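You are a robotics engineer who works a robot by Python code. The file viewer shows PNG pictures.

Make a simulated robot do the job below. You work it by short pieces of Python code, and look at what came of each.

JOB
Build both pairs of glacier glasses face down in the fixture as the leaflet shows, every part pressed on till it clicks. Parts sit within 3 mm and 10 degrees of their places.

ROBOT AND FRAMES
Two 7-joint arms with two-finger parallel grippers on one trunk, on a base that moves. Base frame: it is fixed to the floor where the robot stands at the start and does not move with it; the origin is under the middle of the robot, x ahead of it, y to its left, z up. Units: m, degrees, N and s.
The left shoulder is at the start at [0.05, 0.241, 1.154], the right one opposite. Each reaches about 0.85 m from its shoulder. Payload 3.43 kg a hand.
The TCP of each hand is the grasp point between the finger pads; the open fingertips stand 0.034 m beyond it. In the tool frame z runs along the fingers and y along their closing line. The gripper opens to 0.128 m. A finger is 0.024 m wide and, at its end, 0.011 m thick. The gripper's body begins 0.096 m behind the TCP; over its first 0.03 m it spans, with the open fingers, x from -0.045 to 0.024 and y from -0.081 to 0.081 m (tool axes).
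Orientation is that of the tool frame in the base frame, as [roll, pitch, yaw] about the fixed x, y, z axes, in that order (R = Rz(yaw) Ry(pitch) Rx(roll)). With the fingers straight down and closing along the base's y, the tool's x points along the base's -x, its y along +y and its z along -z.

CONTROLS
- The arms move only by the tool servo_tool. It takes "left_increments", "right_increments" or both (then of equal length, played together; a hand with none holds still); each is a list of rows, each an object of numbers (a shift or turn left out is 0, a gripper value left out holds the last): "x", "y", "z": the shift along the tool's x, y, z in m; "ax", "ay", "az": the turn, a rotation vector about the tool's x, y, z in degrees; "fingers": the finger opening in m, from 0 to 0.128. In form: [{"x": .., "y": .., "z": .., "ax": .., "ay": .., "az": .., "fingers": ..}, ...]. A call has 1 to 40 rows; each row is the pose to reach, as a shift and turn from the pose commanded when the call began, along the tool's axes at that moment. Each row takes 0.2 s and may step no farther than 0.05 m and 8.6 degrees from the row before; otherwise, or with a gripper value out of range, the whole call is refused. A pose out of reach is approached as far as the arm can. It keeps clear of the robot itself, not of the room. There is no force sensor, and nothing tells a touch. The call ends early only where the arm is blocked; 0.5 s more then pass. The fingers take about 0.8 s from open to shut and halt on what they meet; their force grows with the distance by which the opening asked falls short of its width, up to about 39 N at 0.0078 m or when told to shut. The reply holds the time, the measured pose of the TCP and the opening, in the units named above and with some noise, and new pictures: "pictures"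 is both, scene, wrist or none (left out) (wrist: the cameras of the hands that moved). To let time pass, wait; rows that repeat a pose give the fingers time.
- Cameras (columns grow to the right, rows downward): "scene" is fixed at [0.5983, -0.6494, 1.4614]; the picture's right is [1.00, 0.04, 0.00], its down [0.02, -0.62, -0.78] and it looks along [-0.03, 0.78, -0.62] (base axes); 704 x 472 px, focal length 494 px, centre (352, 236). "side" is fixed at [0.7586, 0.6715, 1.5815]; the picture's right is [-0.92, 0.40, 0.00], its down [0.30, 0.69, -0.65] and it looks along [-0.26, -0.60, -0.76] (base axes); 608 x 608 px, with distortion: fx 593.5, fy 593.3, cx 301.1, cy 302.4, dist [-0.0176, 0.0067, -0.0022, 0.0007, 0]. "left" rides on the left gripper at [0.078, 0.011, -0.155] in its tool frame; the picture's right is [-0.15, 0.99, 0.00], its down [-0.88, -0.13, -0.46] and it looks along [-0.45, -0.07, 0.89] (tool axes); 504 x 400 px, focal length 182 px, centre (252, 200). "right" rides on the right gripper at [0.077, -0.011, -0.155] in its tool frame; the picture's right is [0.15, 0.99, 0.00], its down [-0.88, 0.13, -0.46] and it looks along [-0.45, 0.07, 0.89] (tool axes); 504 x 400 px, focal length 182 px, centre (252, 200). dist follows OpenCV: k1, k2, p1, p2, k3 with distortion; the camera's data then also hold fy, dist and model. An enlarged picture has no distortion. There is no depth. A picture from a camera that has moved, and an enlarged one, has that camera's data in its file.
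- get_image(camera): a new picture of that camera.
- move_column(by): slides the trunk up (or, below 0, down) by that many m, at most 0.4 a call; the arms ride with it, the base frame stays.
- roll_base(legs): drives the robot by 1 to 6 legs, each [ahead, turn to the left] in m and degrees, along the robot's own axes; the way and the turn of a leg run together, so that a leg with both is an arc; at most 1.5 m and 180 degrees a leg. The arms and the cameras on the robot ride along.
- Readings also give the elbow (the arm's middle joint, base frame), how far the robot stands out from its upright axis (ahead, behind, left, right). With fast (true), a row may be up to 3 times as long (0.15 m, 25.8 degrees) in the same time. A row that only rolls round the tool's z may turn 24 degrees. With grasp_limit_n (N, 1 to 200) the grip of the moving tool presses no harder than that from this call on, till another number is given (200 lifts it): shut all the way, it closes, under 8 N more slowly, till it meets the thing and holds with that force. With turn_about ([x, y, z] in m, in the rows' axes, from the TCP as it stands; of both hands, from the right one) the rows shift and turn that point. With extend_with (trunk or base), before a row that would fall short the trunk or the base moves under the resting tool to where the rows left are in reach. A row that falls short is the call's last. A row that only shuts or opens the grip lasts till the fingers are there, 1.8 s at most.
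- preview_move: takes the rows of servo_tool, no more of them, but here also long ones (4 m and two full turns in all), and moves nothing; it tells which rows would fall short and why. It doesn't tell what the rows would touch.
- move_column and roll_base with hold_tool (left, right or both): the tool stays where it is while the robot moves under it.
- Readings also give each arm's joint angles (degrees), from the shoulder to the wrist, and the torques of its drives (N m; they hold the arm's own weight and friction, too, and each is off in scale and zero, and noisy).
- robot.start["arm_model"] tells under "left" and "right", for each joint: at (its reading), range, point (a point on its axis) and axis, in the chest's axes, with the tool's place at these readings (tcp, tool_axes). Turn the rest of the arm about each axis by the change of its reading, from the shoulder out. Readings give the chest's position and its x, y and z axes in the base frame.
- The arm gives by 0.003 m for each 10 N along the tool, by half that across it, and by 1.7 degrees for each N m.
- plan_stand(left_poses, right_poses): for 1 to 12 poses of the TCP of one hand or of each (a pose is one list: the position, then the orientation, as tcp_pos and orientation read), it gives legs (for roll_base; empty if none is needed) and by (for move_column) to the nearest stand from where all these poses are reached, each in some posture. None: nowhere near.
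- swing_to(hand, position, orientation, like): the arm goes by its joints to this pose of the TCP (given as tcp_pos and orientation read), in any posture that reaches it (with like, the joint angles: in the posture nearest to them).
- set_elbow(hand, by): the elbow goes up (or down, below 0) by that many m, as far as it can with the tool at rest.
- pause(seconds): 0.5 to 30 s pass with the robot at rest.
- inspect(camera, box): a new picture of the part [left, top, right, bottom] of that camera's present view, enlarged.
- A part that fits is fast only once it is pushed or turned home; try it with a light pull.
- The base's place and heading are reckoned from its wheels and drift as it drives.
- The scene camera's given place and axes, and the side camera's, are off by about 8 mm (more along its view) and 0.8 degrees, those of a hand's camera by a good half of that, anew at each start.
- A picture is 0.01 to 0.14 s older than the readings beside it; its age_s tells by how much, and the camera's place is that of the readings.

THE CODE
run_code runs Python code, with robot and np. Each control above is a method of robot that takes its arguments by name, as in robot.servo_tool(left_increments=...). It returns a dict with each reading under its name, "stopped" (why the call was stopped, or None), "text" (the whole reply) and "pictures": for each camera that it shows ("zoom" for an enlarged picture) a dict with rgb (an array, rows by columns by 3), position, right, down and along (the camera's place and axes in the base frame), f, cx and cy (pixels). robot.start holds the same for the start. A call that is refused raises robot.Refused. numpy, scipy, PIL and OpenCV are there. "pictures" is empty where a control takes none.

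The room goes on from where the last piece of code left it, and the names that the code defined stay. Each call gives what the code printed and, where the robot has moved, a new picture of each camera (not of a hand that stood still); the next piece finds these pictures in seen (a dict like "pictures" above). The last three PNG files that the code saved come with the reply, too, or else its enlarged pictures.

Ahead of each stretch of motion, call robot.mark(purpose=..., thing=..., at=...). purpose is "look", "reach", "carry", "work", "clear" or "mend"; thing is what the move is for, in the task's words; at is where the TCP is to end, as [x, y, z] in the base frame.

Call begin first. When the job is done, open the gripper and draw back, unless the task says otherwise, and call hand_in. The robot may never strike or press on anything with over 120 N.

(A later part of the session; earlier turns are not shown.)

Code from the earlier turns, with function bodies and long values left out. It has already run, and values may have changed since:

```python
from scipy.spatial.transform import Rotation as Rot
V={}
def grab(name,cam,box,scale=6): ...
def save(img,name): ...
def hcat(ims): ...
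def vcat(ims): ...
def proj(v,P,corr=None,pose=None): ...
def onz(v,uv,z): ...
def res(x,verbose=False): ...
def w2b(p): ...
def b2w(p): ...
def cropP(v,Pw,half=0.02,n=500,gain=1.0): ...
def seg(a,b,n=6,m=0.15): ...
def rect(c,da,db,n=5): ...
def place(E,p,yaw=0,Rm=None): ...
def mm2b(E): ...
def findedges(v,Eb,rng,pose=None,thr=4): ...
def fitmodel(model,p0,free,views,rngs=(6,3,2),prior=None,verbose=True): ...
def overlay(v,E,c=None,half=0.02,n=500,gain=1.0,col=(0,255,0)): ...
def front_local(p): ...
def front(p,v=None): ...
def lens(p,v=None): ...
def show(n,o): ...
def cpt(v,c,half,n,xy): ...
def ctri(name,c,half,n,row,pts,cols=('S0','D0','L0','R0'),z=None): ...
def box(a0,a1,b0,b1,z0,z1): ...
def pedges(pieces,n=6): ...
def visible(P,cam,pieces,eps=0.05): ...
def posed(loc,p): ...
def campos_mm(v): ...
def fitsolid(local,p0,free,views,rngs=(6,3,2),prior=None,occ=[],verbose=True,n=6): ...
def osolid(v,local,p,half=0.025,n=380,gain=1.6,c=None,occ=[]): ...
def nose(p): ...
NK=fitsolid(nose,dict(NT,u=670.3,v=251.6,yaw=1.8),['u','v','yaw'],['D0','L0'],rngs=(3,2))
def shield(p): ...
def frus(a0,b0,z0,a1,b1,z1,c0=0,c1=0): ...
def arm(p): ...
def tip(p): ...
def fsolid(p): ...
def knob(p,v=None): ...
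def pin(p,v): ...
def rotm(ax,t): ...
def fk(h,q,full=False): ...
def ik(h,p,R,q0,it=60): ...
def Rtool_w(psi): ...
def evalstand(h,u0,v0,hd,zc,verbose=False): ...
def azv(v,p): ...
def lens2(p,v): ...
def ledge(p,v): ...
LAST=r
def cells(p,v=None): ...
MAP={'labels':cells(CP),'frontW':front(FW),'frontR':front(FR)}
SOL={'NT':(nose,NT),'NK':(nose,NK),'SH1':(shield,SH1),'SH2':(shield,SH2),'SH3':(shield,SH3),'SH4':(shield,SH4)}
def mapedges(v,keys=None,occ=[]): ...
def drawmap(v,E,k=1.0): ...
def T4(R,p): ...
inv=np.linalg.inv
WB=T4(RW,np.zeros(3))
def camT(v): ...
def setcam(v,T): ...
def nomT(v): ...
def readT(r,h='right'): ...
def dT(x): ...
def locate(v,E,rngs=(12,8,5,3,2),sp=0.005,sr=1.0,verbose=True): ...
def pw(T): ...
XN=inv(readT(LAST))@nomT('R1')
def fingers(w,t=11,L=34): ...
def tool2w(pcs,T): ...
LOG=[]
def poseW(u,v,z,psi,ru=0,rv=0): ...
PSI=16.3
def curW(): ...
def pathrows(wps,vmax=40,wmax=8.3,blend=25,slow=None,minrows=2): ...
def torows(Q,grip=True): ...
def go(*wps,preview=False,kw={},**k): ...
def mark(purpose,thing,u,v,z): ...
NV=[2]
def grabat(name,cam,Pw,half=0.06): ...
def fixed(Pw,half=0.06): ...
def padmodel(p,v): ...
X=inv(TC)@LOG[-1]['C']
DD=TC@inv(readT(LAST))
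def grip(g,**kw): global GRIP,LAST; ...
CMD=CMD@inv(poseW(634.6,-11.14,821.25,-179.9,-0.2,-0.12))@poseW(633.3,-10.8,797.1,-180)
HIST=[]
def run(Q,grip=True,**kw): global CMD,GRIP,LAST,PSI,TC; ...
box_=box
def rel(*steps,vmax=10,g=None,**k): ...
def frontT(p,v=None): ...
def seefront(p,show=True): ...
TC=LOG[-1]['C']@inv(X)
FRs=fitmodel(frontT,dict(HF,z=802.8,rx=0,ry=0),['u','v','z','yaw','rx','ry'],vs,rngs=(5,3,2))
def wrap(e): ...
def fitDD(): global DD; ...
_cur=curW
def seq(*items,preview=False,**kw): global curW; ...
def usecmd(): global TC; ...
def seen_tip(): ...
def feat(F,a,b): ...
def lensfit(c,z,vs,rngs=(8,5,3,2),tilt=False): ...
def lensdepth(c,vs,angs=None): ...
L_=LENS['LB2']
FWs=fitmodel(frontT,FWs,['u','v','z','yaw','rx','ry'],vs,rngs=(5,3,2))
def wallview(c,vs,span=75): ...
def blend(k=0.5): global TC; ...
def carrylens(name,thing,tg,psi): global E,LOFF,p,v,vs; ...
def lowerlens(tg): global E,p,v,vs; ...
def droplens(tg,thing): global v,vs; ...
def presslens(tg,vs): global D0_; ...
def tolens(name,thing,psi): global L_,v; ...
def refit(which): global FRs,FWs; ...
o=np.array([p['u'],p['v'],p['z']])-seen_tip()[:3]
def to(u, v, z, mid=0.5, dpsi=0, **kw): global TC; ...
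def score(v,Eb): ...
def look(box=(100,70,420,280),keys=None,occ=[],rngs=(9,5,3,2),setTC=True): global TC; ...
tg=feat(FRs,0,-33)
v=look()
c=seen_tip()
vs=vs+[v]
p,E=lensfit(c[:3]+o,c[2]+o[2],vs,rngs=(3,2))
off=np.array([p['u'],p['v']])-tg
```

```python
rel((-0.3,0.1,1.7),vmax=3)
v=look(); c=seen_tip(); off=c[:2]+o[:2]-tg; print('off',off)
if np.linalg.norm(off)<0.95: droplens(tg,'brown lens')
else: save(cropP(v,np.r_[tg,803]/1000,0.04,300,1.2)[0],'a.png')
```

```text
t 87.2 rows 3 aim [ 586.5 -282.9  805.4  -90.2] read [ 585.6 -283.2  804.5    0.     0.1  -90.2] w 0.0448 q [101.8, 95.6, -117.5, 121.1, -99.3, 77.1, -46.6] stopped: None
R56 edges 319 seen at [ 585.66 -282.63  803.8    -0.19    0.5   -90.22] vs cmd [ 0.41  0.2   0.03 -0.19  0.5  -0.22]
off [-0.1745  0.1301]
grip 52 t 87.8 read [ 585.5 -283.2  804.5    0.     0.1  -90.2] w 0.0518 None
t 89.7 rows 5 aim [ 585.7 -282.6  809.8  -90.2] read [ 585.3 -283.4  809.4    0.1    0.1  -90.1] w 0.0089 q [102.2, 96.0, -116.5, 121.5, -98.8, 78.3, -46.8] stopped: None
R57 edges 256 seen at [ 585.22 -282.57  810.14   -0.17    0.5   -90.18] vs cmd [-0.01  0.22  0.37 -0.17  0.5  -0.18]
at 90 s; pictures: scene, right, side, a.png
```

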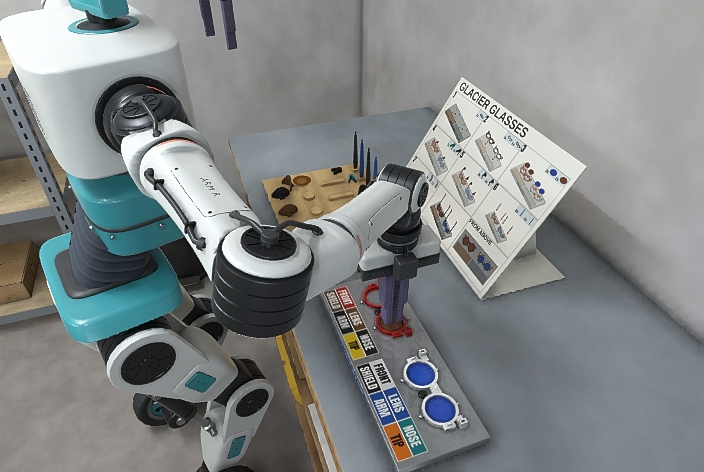

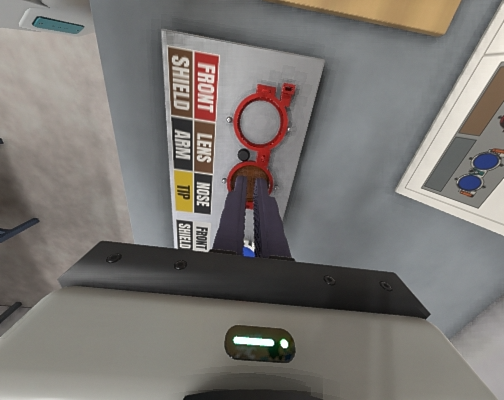

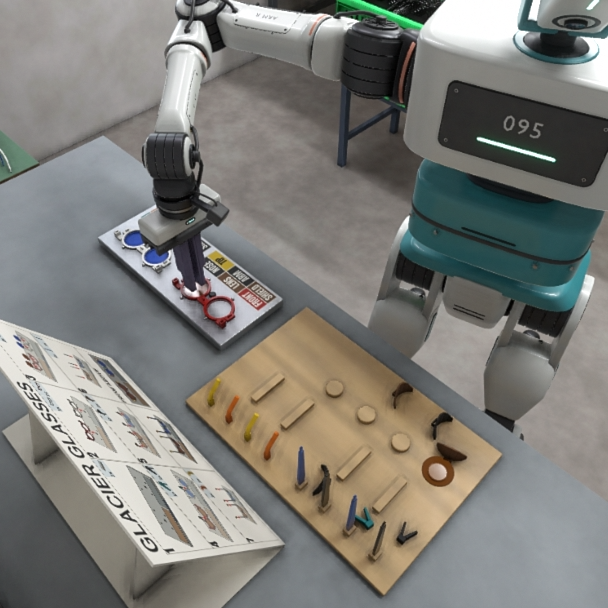

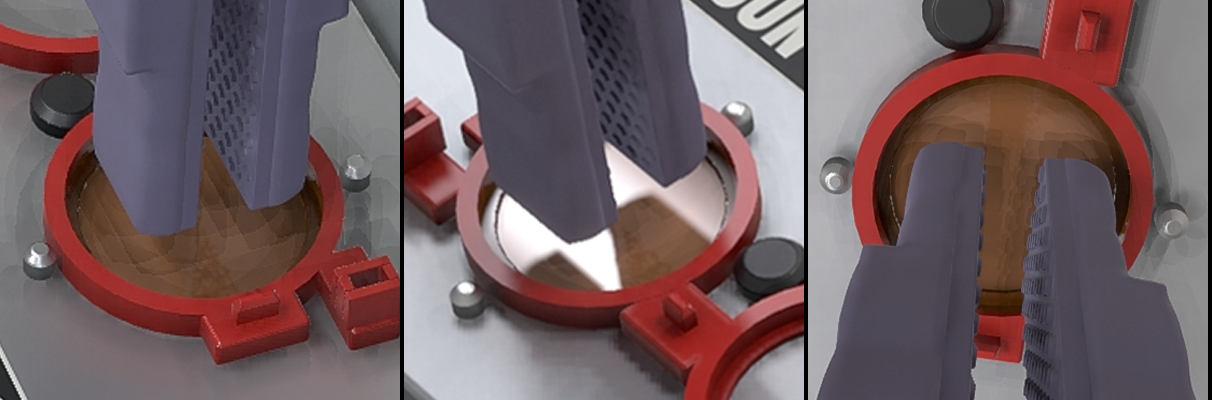

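```python
def to(u,v,z,mid=0.5,dpsi=0,k=0,**kw):
    global TC
    b=pw(CMD); bias=np.array([0.7,0.05,0.2 if v<-150 else -0.2])
    TC=poseW(*(b[:3]+bias),b[5],b[3],b[4]); c=curW(); d=np.array([u,v,z])-c[:3]
    return rel((d[0],d[1],d[2]*mid,dpsi),(*d,dpsi),blend=1,**{'vmax':5,**kw})
def lowerlens(tg):
    global p,E,vs,v,o
    c=seen_tip(); o=np.array([p['u'],p['v'],p['z']])-c[:3]
    to(tg[0]-o[0],tg[1]-o[1],803.9,vmax=4)
    v=look(); c=seen_tip(); vs=fixed((*tg,805),0.045)+[v]
    p,E=lensfit(c[:3]+o,c[2]+o[2],vs,rngs=(3,2)); off=np.array([p['u'],p['v']])-tg; print('off',off)
    save(hcat([overlay(vv,E,(*tg,804),0.04,380,1.2) for vv in vs]),'a.png')
    return np.linalg.norm(off)<0.8 and c[2]<804.8
presslens(tg,vs)
tolens('LN2','brown lens',-150)
vs=refit('R'); tg=feat(FRs,0,-33)
save(vcat([D0_,wallview(tg,vs),cropP(v,(0.561,0.229,0.796),0.06,400,1.2)[0]]),'a.png')
```

```text
t 91.0 rows 6 aim [ 585.7 -282.7  791.5  -90. ] read [ 584.8 -283.9  801.8    0.4   -0.2  -90.1] w 0.0089 q [100.8, 95.2, -117.2, 120.8, -99.7, 76.3, -46.5] stopped: None
t 95.3 rows 18 aim [ 561.2  229.2  802.  -150. ] read [ 561.8  229.6  803.7   -0.1    0.  -149.9] w 0.0532 q [92.0, -0.9, -107.9, 79.7, -84.5, 72.7, 65.7] stopped: None
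R59 edges 466 seen at [ 562.15  230.09  803.79    0.01   -0.09 -149.91] vs cmd [ 1.17  1.01  1.39  0.01 -0.09  0.09]
{'u': 585.34, 'v': -249.53, 'z': 802.85, 'yaw': -1.06, 'rx': -0.04, 'ry': -0.05} n 499 med 0.44
at 95 s; pictures: scene, right, side, a.png
```

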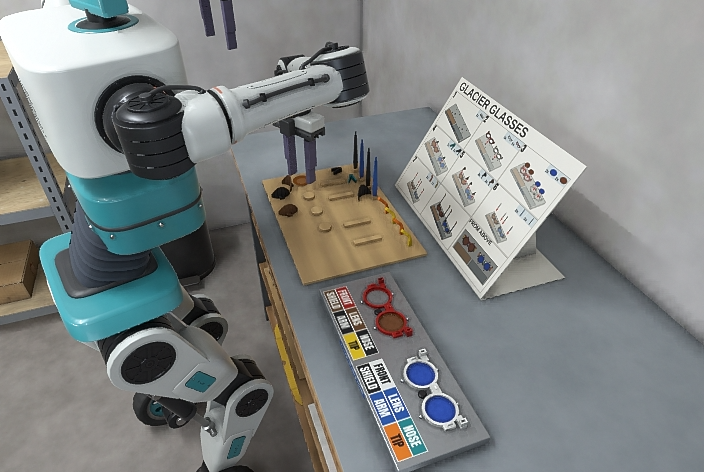

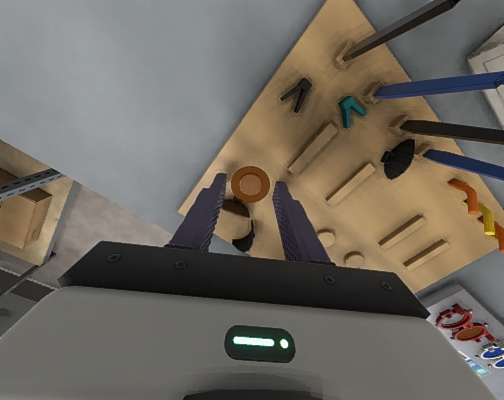

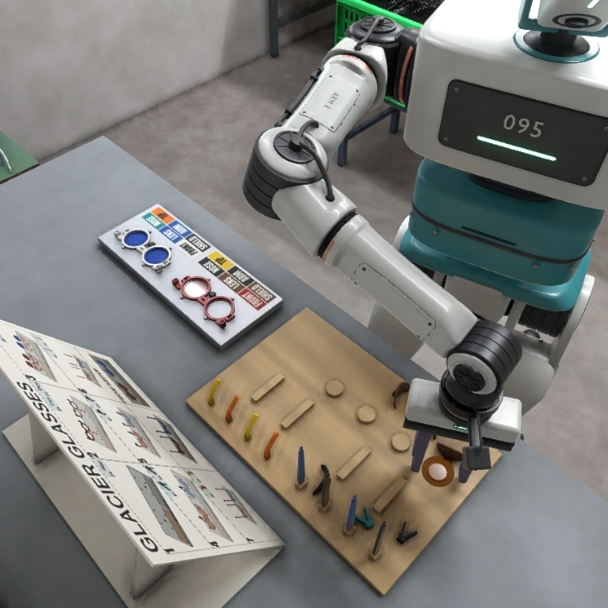

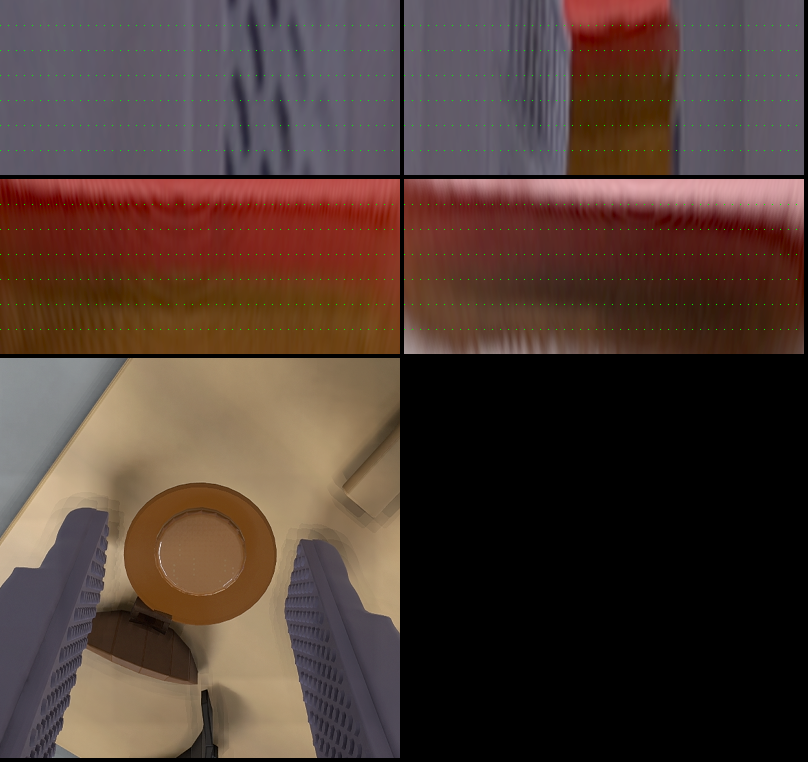

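```python
to(L_['u'],L_['v'],794.6)
v=look(box=(80,60,430,280)); c=seen_tip()
save(cropP(v,(L_['u']/1000,L_['v']/1000,0.796),0.045,300,1.2)[0],'a.png')
if 793.4<c[2]<795.4:
    tg=feat(FRs,0,33); carrylens('LN2','brown lens',tg,-100)
    if abs(p['rx'])<3 and abs(p['ry'])<3 and lowerlens(tg): droplens(tg,'brown lens')
```

```text
t 96.5 rows 5 aim [ 561.2  229.2  794.6 -150. ] read [ 561.   230.3  794.7   -0.1    0.  -149.9] w 0.0532 q [91.2, -1.0, -108.5, 79.5, -85.1, 72.0, 65.7] stopped: None
R61 edges 419 seen at [ 561.58  229.29  795.59   -0.01   -0.16 -149.93] vs cmd [ 1.1   0.16  0.79 -0.01 -0.16  0.07]
at 96 s; pictures: scene, right, side, a.png
```

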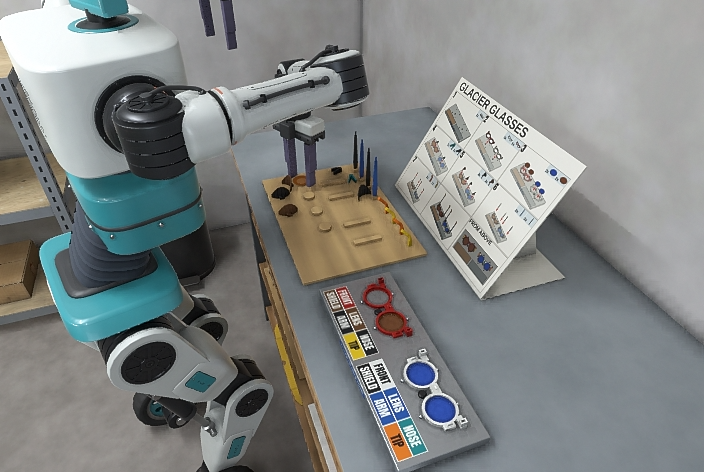

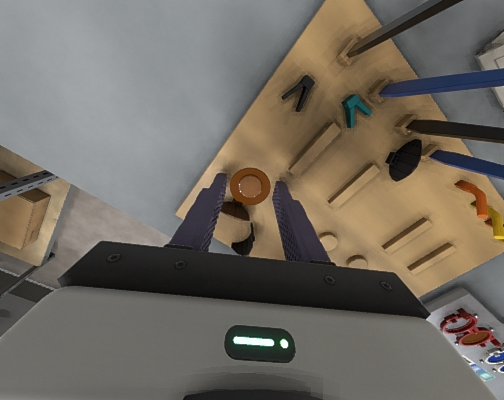

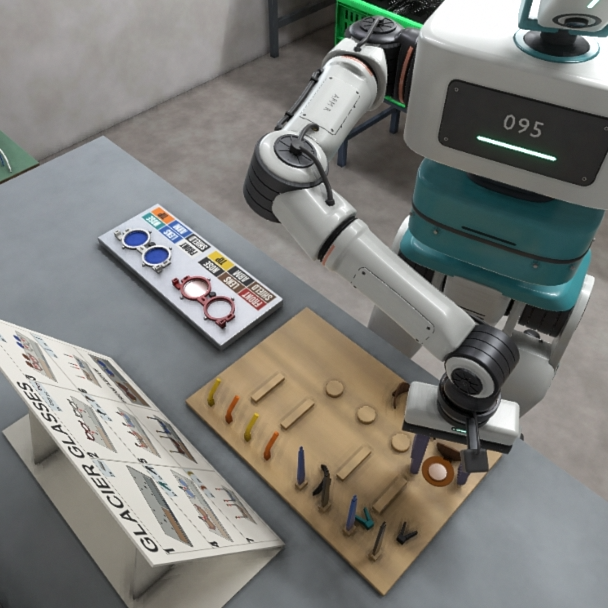

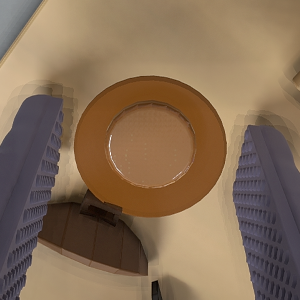

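```python
rel((0,0,-1.1),vmax=3)
v=look(box=(80,60,430,280)); c=seen_tip()
save(cropP(v,(L_['u']/1000,L_['v']/1000,0.796),0.045,300,1.2)[0],'a.png')
if 793.2<c[2]<795.4:
    tg=feat(FRs,0,33); carrylens('LN2','brown lens',tg,-100)
    if abs(p['rx'])<3 and abs(p['ry'])<3 and lowerlens(tg): droplens(tg,'brown lens')
```

```text
t 97.2 rows 3 aim [ 561.6  229.3  794.5 -149.9] read [ 560.6  227.9  793.3   -0.1    0.  -149.9] w 0.0532 q [91.1, -0.9, -108.6, 79.6, -85.3, 71.8, 65.9] stopped: None
R62 edges 434 seen at [ 561.08  228.76  793.89   -0.02   -0.1  -149.9 ] vs cmd [ 0.6  -0.38  0.19 -0.02 -0.1   0.1 ]
grip 36 t 98.7 read [ 560.5  228.   793.2   -0.1    0.  -149.9] w 0.0445 None
t 102.3 rows 16 aim [ 586.  -216.5  808.  -100. ] read [ 586.2 -217.8  808.     0.1    0.1 -100. ] w 0.0445 q [101.1, 84.9, -118.6, 124.8, -99.3, 75.0, -22.7] stopped: None
R63 edges 233 seen at [ 585.49 -216.23  807.65   -0.09    0.17  -99.94] vs cmd [-0.27  0.4  -0.75 -0.09  0.17  0.06]
{'u': 585.44, 'v': -215.93, 'z': 809.98, 'rx': 0.05, 'ry': -0.24} n 192 med 0.49
off -0.5139419913302845 0.603775578852435
t 103.3 rows 4 aim [ 586.  -216.8  803.9 -100. ] read [ 585.6 -216.8  803.7    0.1    0.1 -100. ] w 0.0445 q [100.5, 84.7, -118.8, 124.6, -99.7, 74.4, -22.6] stopped: None
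R65 edges 247 seen at [ 585.46 -216.42  803.93   -0.11    0.13  -99.96] vs cmd [ 0.16  0.47  0.23 -0.11  0.13  0.04]
{'u': 585.4, 'v': -216.21, 'z': 806.13, 'rx': 0.03, 'ry': -0.7} n 177 med 0.38
off [-0.5517  0.3254]
grip 52 t 104.1 read [ 585.6 -216.8  803.6    0.1    0.1 -100. ] w 0.0524 None
t 106.1 rows 5 aim [ 585.5 -216.4  809.9 -100. ] read [ 585.9 -216.3  810.1    0.2    0.2 -100. ] w 0.0083 q [101.1, 85.0, -118.0, 124.9, -99.1, 75.4, -22.8] stopped: None
R67 edges 213 seen at [ 585.94 -216.21  810.37   -0.04    0.3   -99.99] vs cmd [ 0.65  0.66  0.67 -0.04  0.3   0.01]
at 106 s; pictures: scene, right, side, a.png
```

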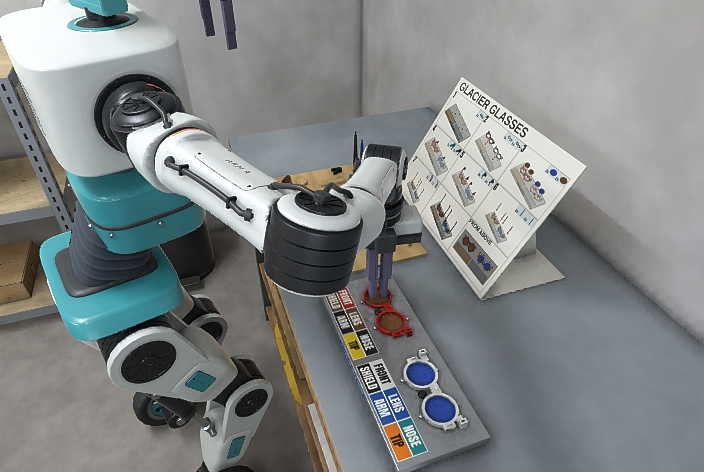

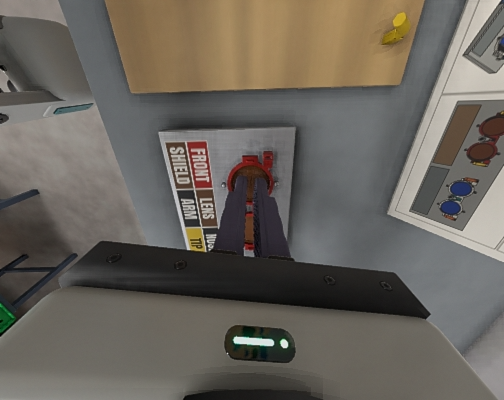

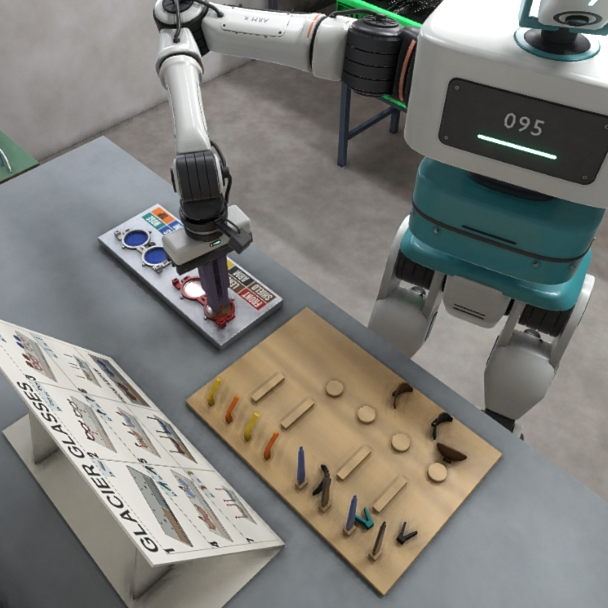

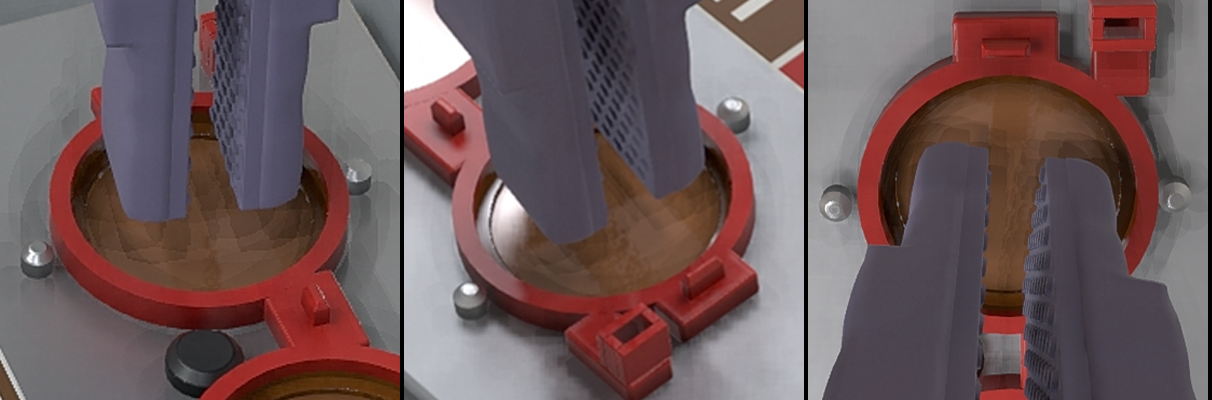

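```python
def handboxes(w):
    B=[]
    for s in(1,-1):
        y0=w/2
        for (t,z0,z1,h) in((12,-8,34.7,12),(18.5,-82,-8,12),(21,-96,-82,14)):
            B.append((np.array([-h,min(s*y0,s*(y0+t)),z0]),np.array([h,max(s*y0,s*(y0+t)),z1])))
    B+=[(np.array([-47,-83,-190]),np.array([26,83,-96])),(np.array([20,-40,-200]),np.array([110,20,-140]))]
    return B
def obstacles(skip=()):
    O_={}
    for k,(m,p) in SOL.items():
        if k in skip: continue
        pcs=posed(m(p),p)
        if m is tip: pcs=pcs+posed([frus(7,7,16,7,7,26,0,-2),frus(8,7,26,8,7,48,-2,-22)],p)
        O_[k]=np.vstack([pedges(pcs,10)[:,:3]]+pcs)
    g=np.array([[a,b] for a in np.linspace(0,1,25) for b in np.linspace(-280,150,40)])
    O_['leaflet']=np.stack([776+g[:,0]*150,g[:,1],784+g[:,0]*261],1)
    O_['holders']=np.vstack([box(701,715.5,vv-5,vv+5,787,796) for vv in(104.2,149.2,194.2,239.2)])
    O_['bars']=np.vstack([pedges([box(602,664.5,vv-6,vv+6,790,794.7)],10)[:,:3] for vv in(-43.8,22.2,136.2,202.2)])
    return O_
def clearance(Q,skip=(),show=3):
    O_=obstacles(skip); best={}
    Q=np.vstack([_cur(),Q]); Qf=np.vstack([np.linspace(Q[i],Q[i+1],4)[1:] for i in range(len(Q)-1)])
    for q in Qf:
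        Tw=inv(WB)@poseW(*q[:6])
        for k,P in O_.items():
            Lc=(P-Tw[:3,3]*1000)@Tw[:3,:3]
            d=min(np.linalg.norm(np.maximum(np.maximum(lo-Lc,Lc-hi),0),axis=1).min() for lo,hi in handboxes(q[6]))
            if k not in best or d<best[k][0]: best[k]=(round(float(d),1),np.round(q[:4]).tolist())
    r_=sorted(best.items(),key=lambda x:x[1][0])[:show]; print('clear',r_); return r_[0][1][0]
def safego(*wps,skip=(),need=3,**k):
    Q=pathrows(wps,**k)
    if clearance(Q,skip)<need: raise RuntimeError('too close')
    return run(Q,any('g' in w for w in wps))
presslens(tg,vs)
def off2(p,a,b=0): return feat(p,a,b)
gp=feat(NK,-9.24,0); usecmd()
mark('reach','black nose',*gp,790)
safego(dict(z=850),dict(u=630,v=150,z=850,psi=-90,g=32),dict(u=gp[0],v=gp[1],z=850,psi=NK['yaw']-90),dict(z=803),blend=35,skip=('NK',))
v=look(box=(80,60,430,280))
NK=fitsolid(nose,NK,['u','v','yaw'],[v,'D0'],rngs=(3,2))
vs=refit('R'); tg=feat(FRs,0,33)
save(vcat([D0_,wallview(tg,vs),osolid(v,nose,NK,0.04,400)]),'a.png')
```

```text
t 107.4 rows 6 aim [ 586.  -216.5  791.5 -100. ] read [ 584.8 -216.1  801.2    0.2    0.   -99.9] w 0.0083 q [99.4, 84.3, -118.5, 124.3, -100.3, 73.7, -22.4] stopped: None
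clear [('K2', (7.6, [661.0, 251.0, 803.0, -88.0])), ('holders', (13.2, [661.0, 251.0, 803.0, -88.0])), ('B2', (22.0, [649.0, 210.0, 849.0, -89.0]))]
t 111.2 rows 17 aim [661.2 251.3 803.  -88.1] read [661.1 249.4 802.4   0.1  -0.1 -88.1] w 0.0323 q [87.6, -8.1, -106.7, 48.9, -81.1, 76.1, -19.3] stopped: None
R69 edges 266 seen at [662.04 250.67 803.05   0.27  -0.04 -87.98] vs cmd [ 1.06 -0.54 -0.35  0.27 -0.04  0.11]
{'u': 670.42, 'v': 251.71, 'yaw': 2.08} n 138 med 0.33
{'u': 585.61, 'v': -249.41, 'z': 802.86, 'yaw': -1.07, 'rx': -0.05, 'ry': -0.07} n 501 med 0.45
at 111 s; pictures: scene, right, side, a.png
```

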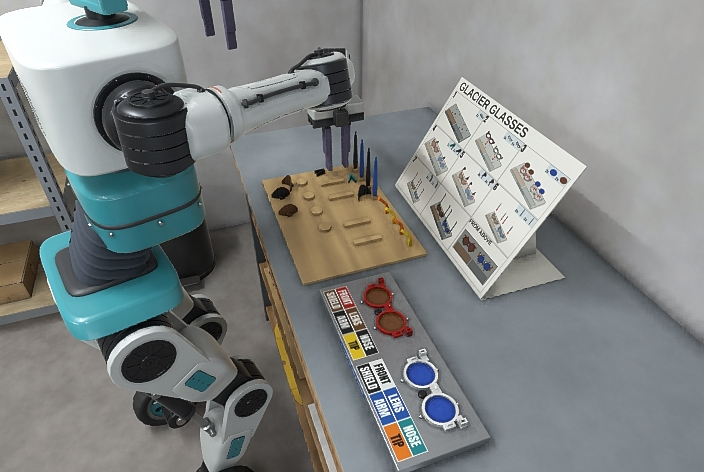

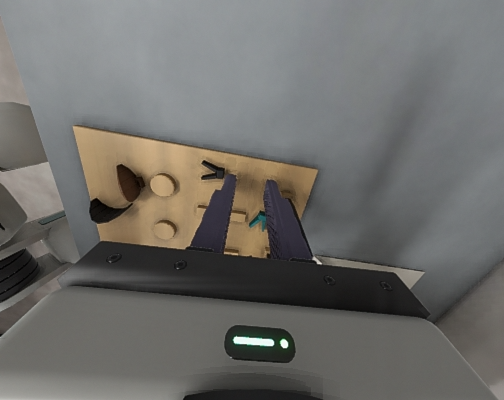

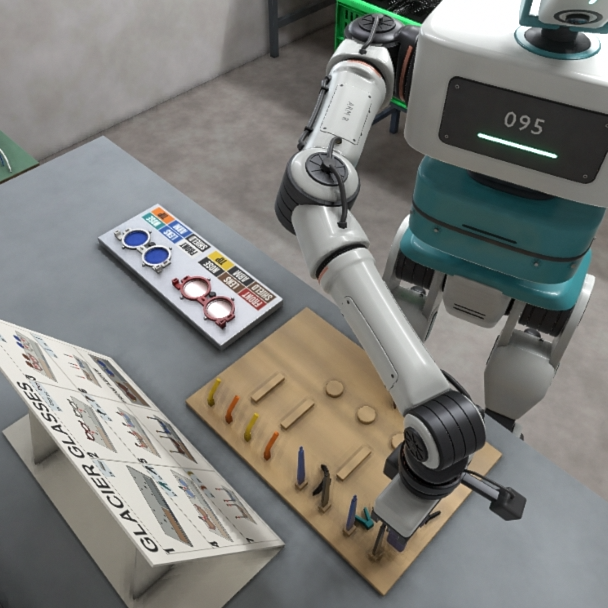

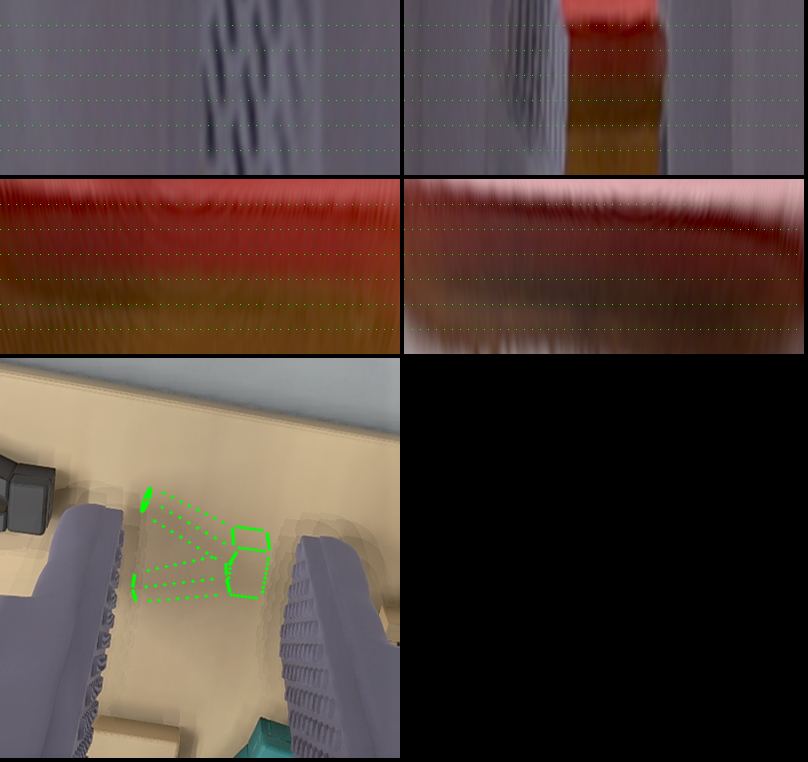

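```python
vs=fixed((640,230,800),0.10)
NK2=dict(NK,u=630,v=256)
c=b2w(onz(v,cpt(v,(0.6612,0.2513,0.7926),0.04,400,(32,145)),0.798))*1000; print(c)
save(vcat([hcat([overlay(vv,mapedges(vv,['NT','NK','SH1','SH2','SH3','SH4','K2','B2','K1','B1']),(630,215,800),0.11,520,1.3) for vv in vs+[v]])]),'a.png')
print(HIST[-1]['r']['chest position'],HIST[-2]['r']['chest position'],HIST[-1]['r']['text'][-200:])
```

```text
[627.5309 258.7675 798.    ]
[0.1347, 0.104, 1.1606] [0.1325, 0.1043, 1.1593] , y, heading: [0.1326, 0.1001, 37.7]
stands out: [0.601, 0.28, 0.567, 0.298]
chest position: [0.1347, 0.104, 1.1606]
chest axes: [[0.7925, 0.6099, 0.0], [-0.6099, 0.7925, -0.0001], [0.0, 0.0001, 1.0]]
at 111 s; pictures: a.png
```

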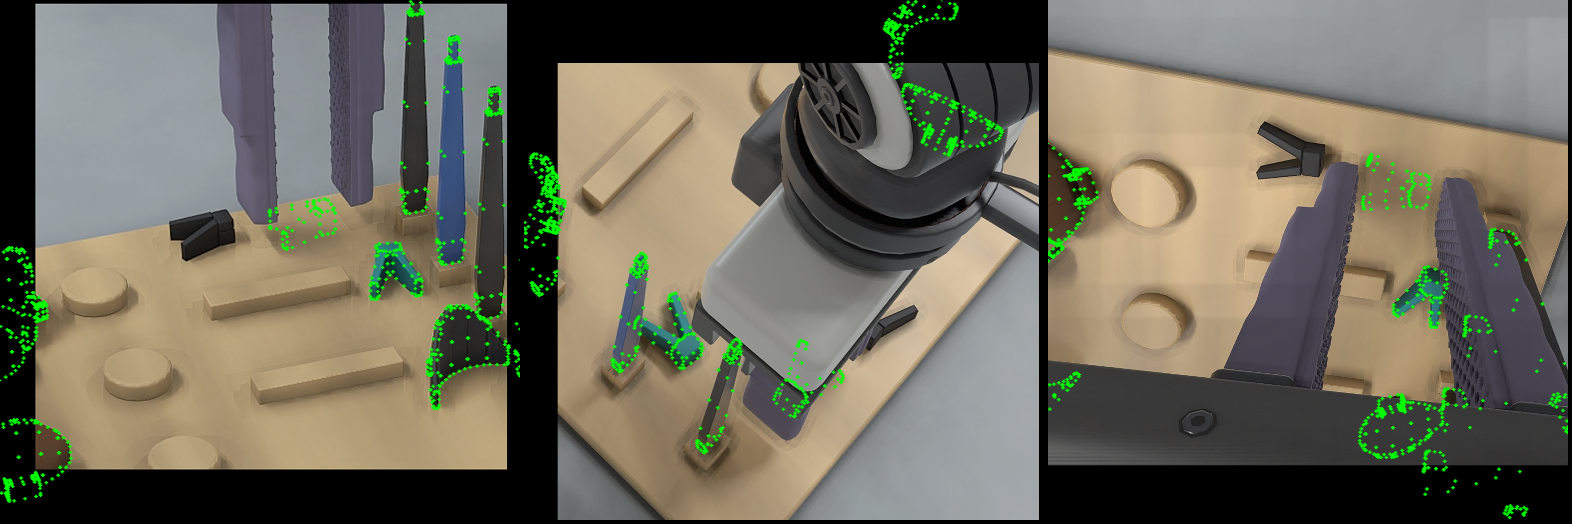

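```python
best=None
for y0 in(-8,0,8):
    q=fitsolid(nose,dict(NK,u=627.5,v=258.8,yaw=y0),['u','v','yaw'],[v,vs[0]],rngs=(14,10,6,3,2))
    E_=pedges(posed(nose(q),q),6); sc=score(v,mm2b(E_[visible(E_[:,:3],campos_mm(v),posed(nose(q),q))]))
    if best is None or sc>best[0]: best=(sc,q)
NK=best[1]; SOL['NK']=(nose,NK); print(best[0])
save(hcat([osolid(vv,nose,NK,0.025,400) for vv in(v,vs[0])]),'a.png')
```

```text
{'u': 626.68, 'v': 258.79, 'yaw': -4.62} n 180 med 0.76
{'u': 626.6, 'v': 257.14, 'yaw': 1.57} n 238 med 0.48
{'u': 626.6, 'v': 257.14, 'yaw': 1.55} n 238 med 0.48
89
at 111 s; pictures: a.png
```

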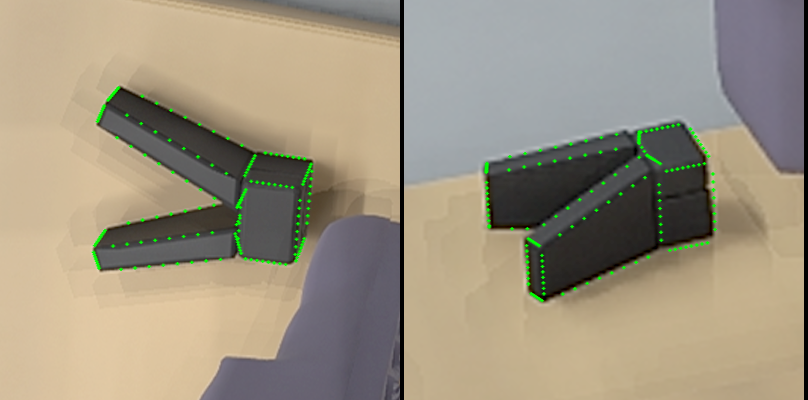

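```python
gp=feat(NK,-9.24,0); usecmd()
mark('reach','black nose',*gp,790)
safego(dict(u=655,v=252,z=811),dict(u=gp[0]+2,v=gp[1],z=811,psi=NK['yaw']-90),dict(u=gp[0]-0.3,z=802.5),blend=8,vmax=20,skip=('NK',))
def check(name,v,extra=[]):
    m,p=SOL[name]; pcs=posed(m(p),p); occ=tool2w(fingers(LAST['right_gripper_width']*1000),LOG[-1]['C']@inv(X))
    q=fitsolid(m,p,['u','v','yaw'],[v]+extra,rngs=(4,3,2),occ=occ)
    E_=pedges(posed(m(q),q),6); E_=E_[visible(E_[:,:3],campos_mm(v),posed(m(q),q)+occ)]; f=score(v,mm2b(E_))/max(len(E_),1)
    d=np.hypot(q['u']-p['u'],q['v']-p['v']); print(name,'match %.2f shift %.2f'%(f,d))
    save(osolid(v,m,q,0.035,360,occ=occ),'a.png'); return f>0.4 and d<1
v=look(box=(80,60,430,280))
if check('NK',v):
    to(*gp,790.0); v=look(box=(80,60,430,280)); check('NK',v)
```

```text
clear [('K2', (8.4, [660.0, 251.0, 804.0, -88.0])), ('holders', (14.3, [660.0, 251.0, 804.0, -88.0])), ('NT', (26.9, [660.0, 251.0, 804.0, -88.0]))]
t 113.0 rows 6 aim [617.1 256.9 802.5 -88.4] read [616.9 256.  802.2   0.2   0.1 -88.3] w 0.0323 q [89.0, -6.6, -107.2, 60.3, -82.3, 74.6, -9.3] stopped: None
R72 edges 288 seen at [617.85 256.31 802.64   0.07   0.16 -88.31] vs cmd [ 0.99 -0.48 -0.26  0.07  0.16  0.12]
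{'u': 626.61, 'v': 257.12, 'yaw': 1.7} n 116 med 0.18
NK match 0.66 shift 0.02
t 114.5 rows 6 aim [617.4 256.9 790.  -88.4] read [617.5 255.8 789.6   0.    0.2 -88.3] w 0.0323 q [87.7, -7.0, -107.8, 59.4, -82.9, 73.6, -9.5] stopped: None
R73 edges 246 seen at [617.32 256.52 789.77   0.02   0.18 -88.32] vs cmd [ 0.65 -0.32 -0.43  0.02  0.18  0.11]
{'u': 626.62, 'v': 257.16, 'yaw': 1.7} n 116 med 0.2
NK match 0.65 shift 0.02
at 115 s; pictures: scene, right, side, a.png
```

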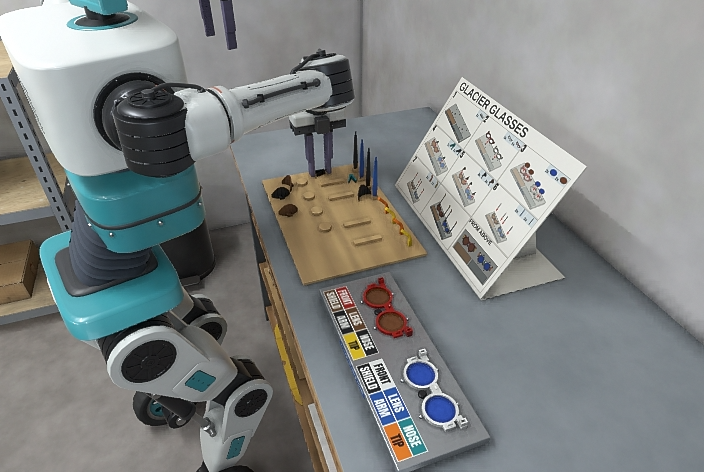

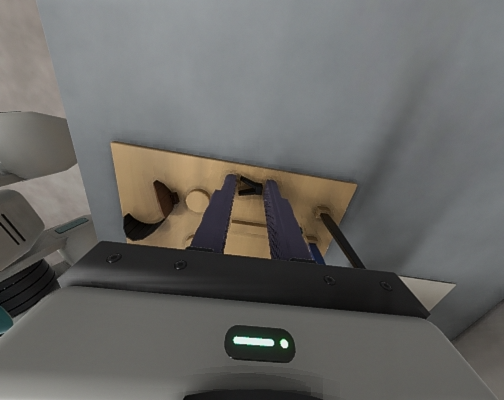

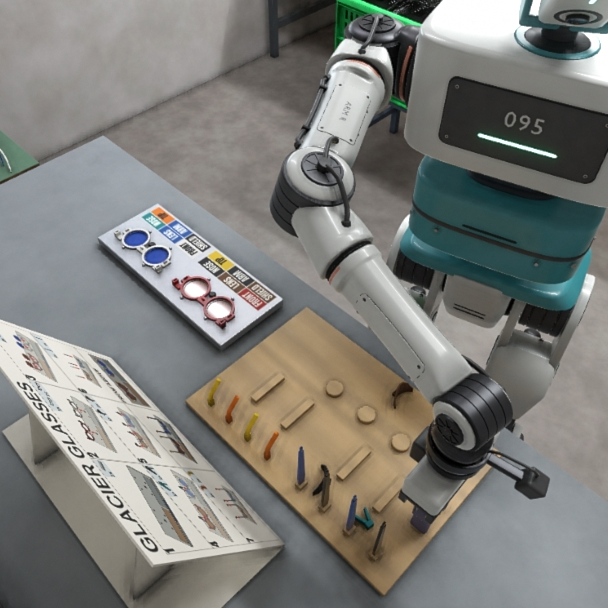

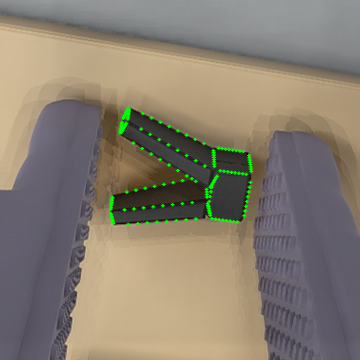

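```python
def partT(p): return T4(Rot.from_euler('xyz',[p.get('rx',0),p.get('ry',0),p['yaw']],degrees=True).as_matrix(),[p['u'],p['v'],p['z']])
def fromT(T,p):
    e=Rot.from_matrix(T[:3,:3]).as_euler('xyz',degrees=True); return dict(p,u=T[0,3],v=T[1,3],z=T[2,3],rx=e[0],ry=e[1],yaw=e[2])
def toolW(T=None):
    Tw=inv(WB)@(LOG[-1]['C']@inv(X) if T is None else T); Tw[:3,3]*=1000; return Tw
def wp_of(Tw):
    Tb=Tw.copy(); Tb[:3,3]/=1000; c=pw(WB@Tb); return dict(u=c[0],v=c[1],z=c[2],ru=c[3],rv=c[4],psi=PSI+((c[5]-PSI+180)%360-180))
HELD={}
def take(name,g,shift=True):
    m,p=SOL.pop(name); rel_=inv(toolW())@partT(p)
    grip(g,grasp_limit_n=200)
    HELD.update(name=name,m=m,p=p,rel=rel_)
def occl(): 
    T=LOG[-1]['C']@inv(X); return tool2w(fingers(LAST['right_gripper_width']*1000+1)+[box_(-45,24,-81,81,-190,-92)],T)
def fitheld(vs,rngs=(6,4,3,2),half=0.025,tg=None,free=('u','v','z','yaw','rx','ry'),n=6,size=400):
    p0=fromT(toolW()@HELD['rel'],HELD['p']); occ=occl()
    p=fitsolid(HELD['m'],p0,list(free),vs,rngs=rngs,occ=occ,prior=dict(u=1,v=1,z=1,yaw=1,rx=1,ry=1),n=n)
    HELD['rel']=inv(toolW())@partT(p); HELD['now']=p
    if tg is not None: print('part - seat',np.round([p['u']-tg['u'],p['v']-tg['v'],p['z']-tg['z'],(p['yaw']-tg['yaw']+180)%360-180],2))
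    save(hcat([osolid(vv,HELD['m'],p,half,size,occ=occ) for vv in vs]),'a.png'); return p
def goalwp(tg,dz):
    return wp_of(partT(dict(tg,z=tg['z']+dz))@inv(HELD['rel']))
SB=np.array([0.6,0.15,0.2])
def slow():
    global TC
    b=pw(CMD); TC=poseW(*(b[:3]+SB),b[5],b[3],b[4])
def seat(F,a,b,dz=0,dyaw=0):
    q=feat(F,a,b); return dict(u=q[0],v=q[1],z=802.84+dz,yaw=F['yaw']+dyaw)
def carry(thing,tg,hover,zc=850,via=[],psi=None,skip=()):
    w=goalwp(tg,hover); w0=goalwp(tg,0)
    if psi is not None: w['psi']+=360*round((psi-w['psi'])/360)
    mark('carry',thing,w0['u'],w0['v'],w0['z']); usecmd()
    safego(dict(z=zc),*via,dict(w,z=max(zc,w['z']+12)),w,blend=35,skip=skip)
take('NK',15)
TG=seat(FRs,9,0)
carry('black nose',TG,9,via=[dict(u=610,v=150)])
v=look(); vs=fixed((TG['u'],TG['v'],815),0.04)+[v]
p=fitheld(vs,tg=TG)
```

```text
grip 15 t 115.3 read [617.5 255.8 789.5   0.    0.2 -88.3] w 0.0251 None
clear [('K2', (23.6, [617.0, 257.0, 793.0, -88.0])), ('B2', (28.7, [617.0, 257.0, 793.0, -88.0])), ('bars', (36.3, [617.0, 257.0, 793.0, -88.0]))]
t 119.2 rows 18 aim [ 585.3 -249.8  814.9  -91. ] read [ 586.6 -250.1  814.5    0.2    0.3  -90.8] w 0.0251 q [102.4, 91.0, -117.6, 123.8, -98.8, 77.3, -39.1] stopped: None
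R74 edges 303 seen at [ 585.85 -248.94  814.67    0.22    0.3   -90.67] vs cmd [ 0.75  0.93 -0.62  0.19  0.12  0.28]
{'u': 594.89, 'v': -248.82, 'z': 813.36, 'yaw': -0.49, 'rx': -0.14, 'ry': -2.31} n 263 med 0.49
part - seat [ 0.29  0.76 10.52  0.58]
at 119 s; pictures: scene, right, side, a.png
```

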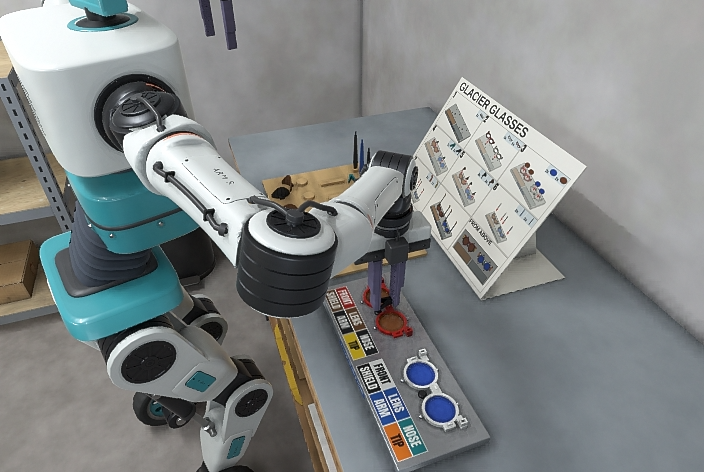

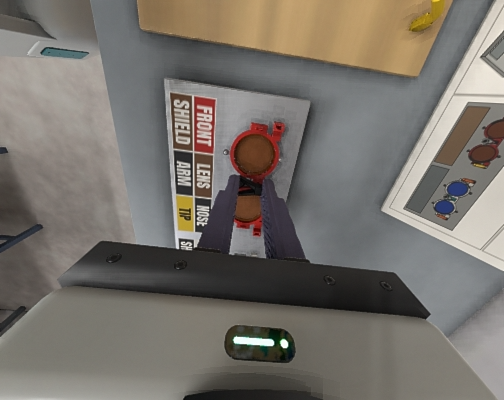

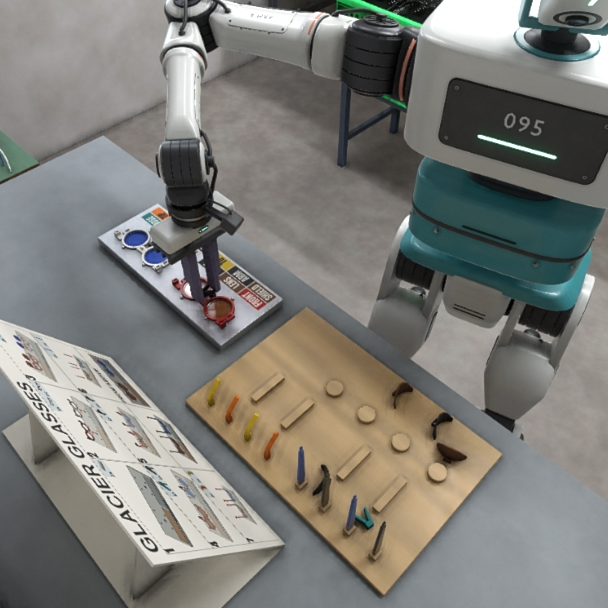

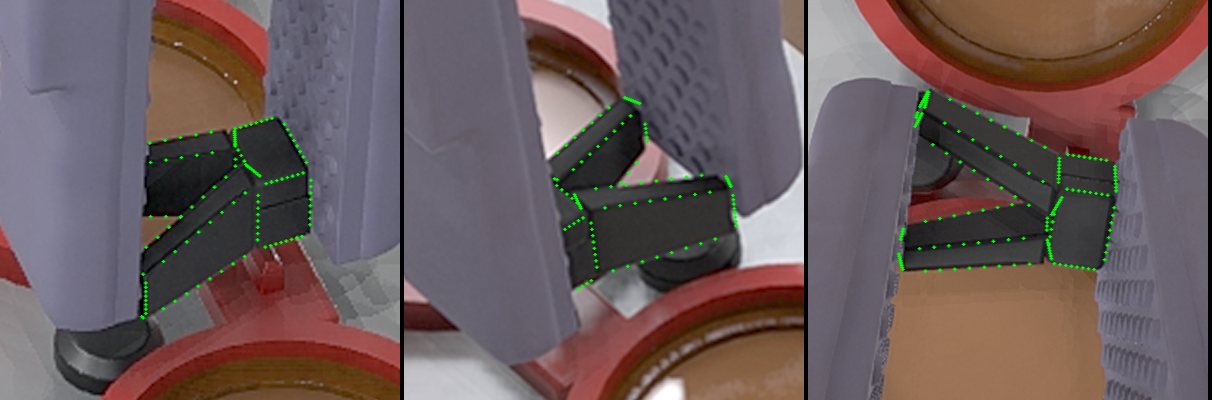

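```python
def insert(thing,tg,above,depth,vmax=4):
    w=goalwp(tg,0); mark('work',thing,w['u'],w['v'],w['z']); slow()
    go(goalwp(tg,above),goalwp(tg,-depth),vmax=vmax,blend=1)
def after(tg,half=0.025,rngs=(5,3,2),free=('u','v','z','yaw','rx','ry'),size=400,z=5):
    global v,vs
    v=look(setTC=False); vs=fixed((tg['u'],tg['v'],tg['z']+z),max(0.04,half*1.5))+[v]
    return fitheld(vs,rngs=rngs,tg=tg,half=half,free=free,size=size)
insert('black nose',TG,6.5,6)
p=after(TG)
```

```text
t 120.9 rows 8 aim [ 585.6 -249.6  798.5  -91.3] read [ 586.2 -249.4  803.7   -2.1    0.4  -91.2] w 0.0251 q [100.9, 88.8, -118.2, 120.4, -96.7, 76.2, -40.1] stopped: None
R76 edges 227 seen at [ 586.14 -249.75  804.69   -2.14    0.38  -91.21] vs cmd [ 1.12  0.02  6.38 -0.05 -0.06  0.05]
{'u': 595.11, 'v': -249.6, 'z': 803.07, 'yaw': -1.51, 'rx': 1.12, 'ry': 0.37} n 262 med 0.58
part - seat [ 0.51 -0.02  0.23 -0.44]
at 121 s; pictures: scene, right, side, a.png
```

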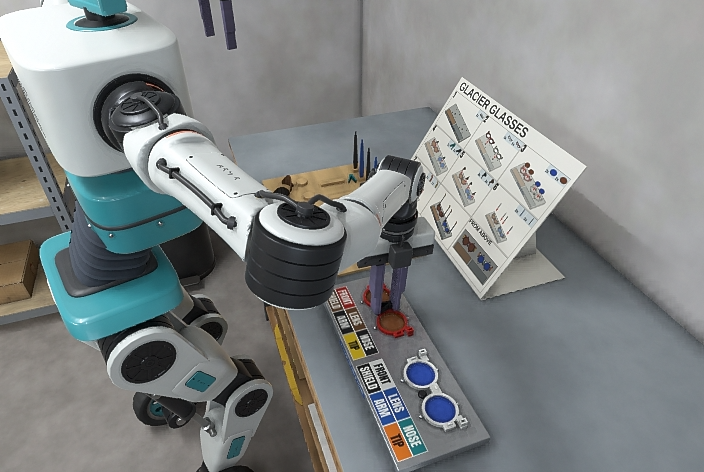

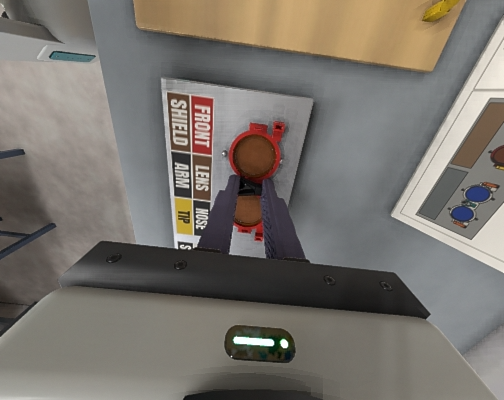

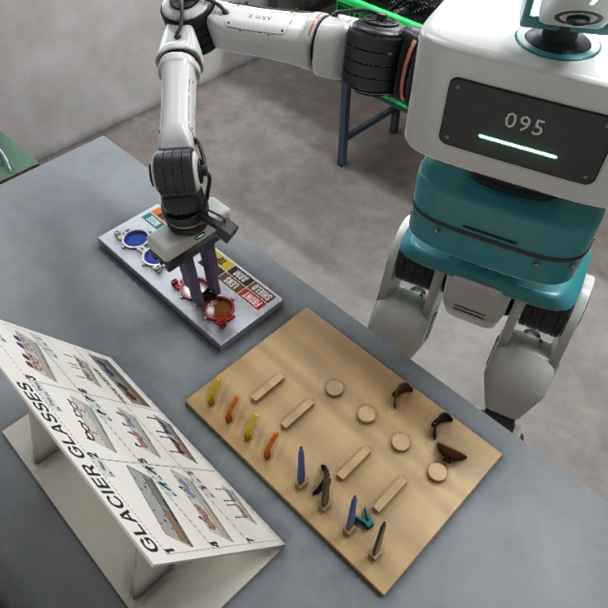

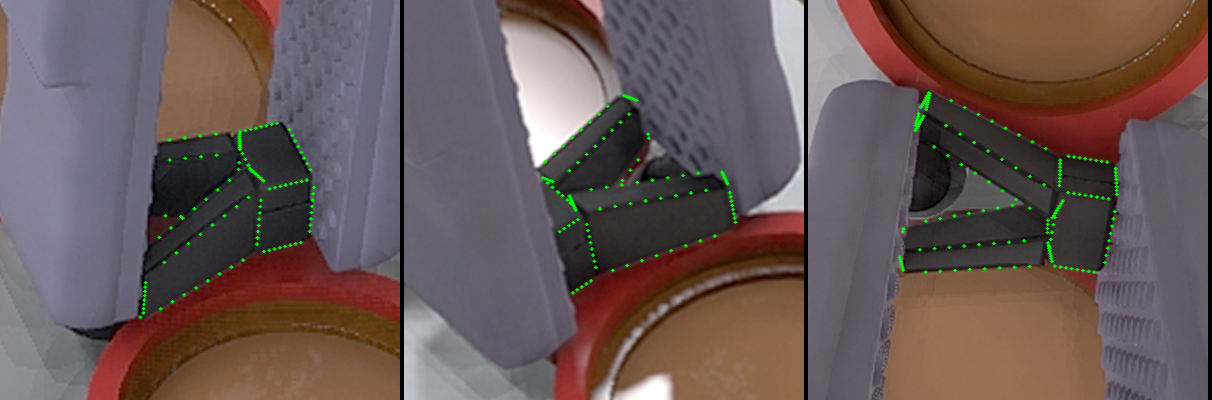

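```python
def pull(which,up,dz=None):
    global v,vs
    rel((0,0,up),vmax=6)
    v=look(setTC=False,keys=[k for k in MAP if k!='seat'+which]+list(SOL))
    F=FWs if which=='W' else FRs
    vs=fixed((585,F['v'],805),0.085)+[v]
    p0=fromT(toolW()@HELD['rel'],HELD['p']); lift=p0['z']-TG['z']
    best=None
    for z0 in(0,lift):
        q=fitmodel(frontT,dict(F,z=802.84+z0),['u','v','z','yaw','rx','ry'],vs,rngs=(4,3,2),verbose=False)
        sc=sum(score(vv,mm2b(frontT(q))) for vv in vs)
        if best is None or sc>best[0]: best=(sc,q)
        print('front',{k:round(float(q[k]),2) for k in('u','v','z','yaw','rx','ry')},'edges',sc)
    q=best[1]; loc=inv(partT(dict(F,z=802.84,rx=0,ry=0)))@np.array([TG['u'],TG['v'],TG['z'],1]); zs=(partT(q)@loc)[2]-TG['z']
    print('part lifted %.2f, front under it lifted %.2f'%(lift,zs))
    save(hcat([overlay(vv,frontT(q),(585,F['v'],805),0.075,480,1.2) for vv in vs[:2]]),'a.png')
    return lift,zs
pull('R',8.3)
```

```text
t 122.2 rows 5 aim [ 585.6 -249.6  806.8  -91.3] read [ 586.1 -251.   807.4   -2.1    0.4  -91.3] w 0.0251 q [101.0, 89.2, -117.7, 120.8, -96.7, 76.6, -40.1] stopped: None
R78 edges 147 seen at [ 586.04 -250.07  806.04   -2.14    0.58  -91.27] vs cmd [ 1.01 -0.3  -0.58 -0.05  0.15 -0.01]
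front {'u': 585.66, 'v': -249.1, 'z': 803.11, 'yaw': -1.29, 'rx': 0.12, 'ry': 0.84} edges 192
front {'u': 586.14, 'v': -249.97, 'z': 804.33, 'yaw': -0.03, 'rx': 0.2, 'ry': -0.19} edges 476
part lifted 1.58, front under it lifted 1.52
at 122 s; pictures: scene, side, a.png
```

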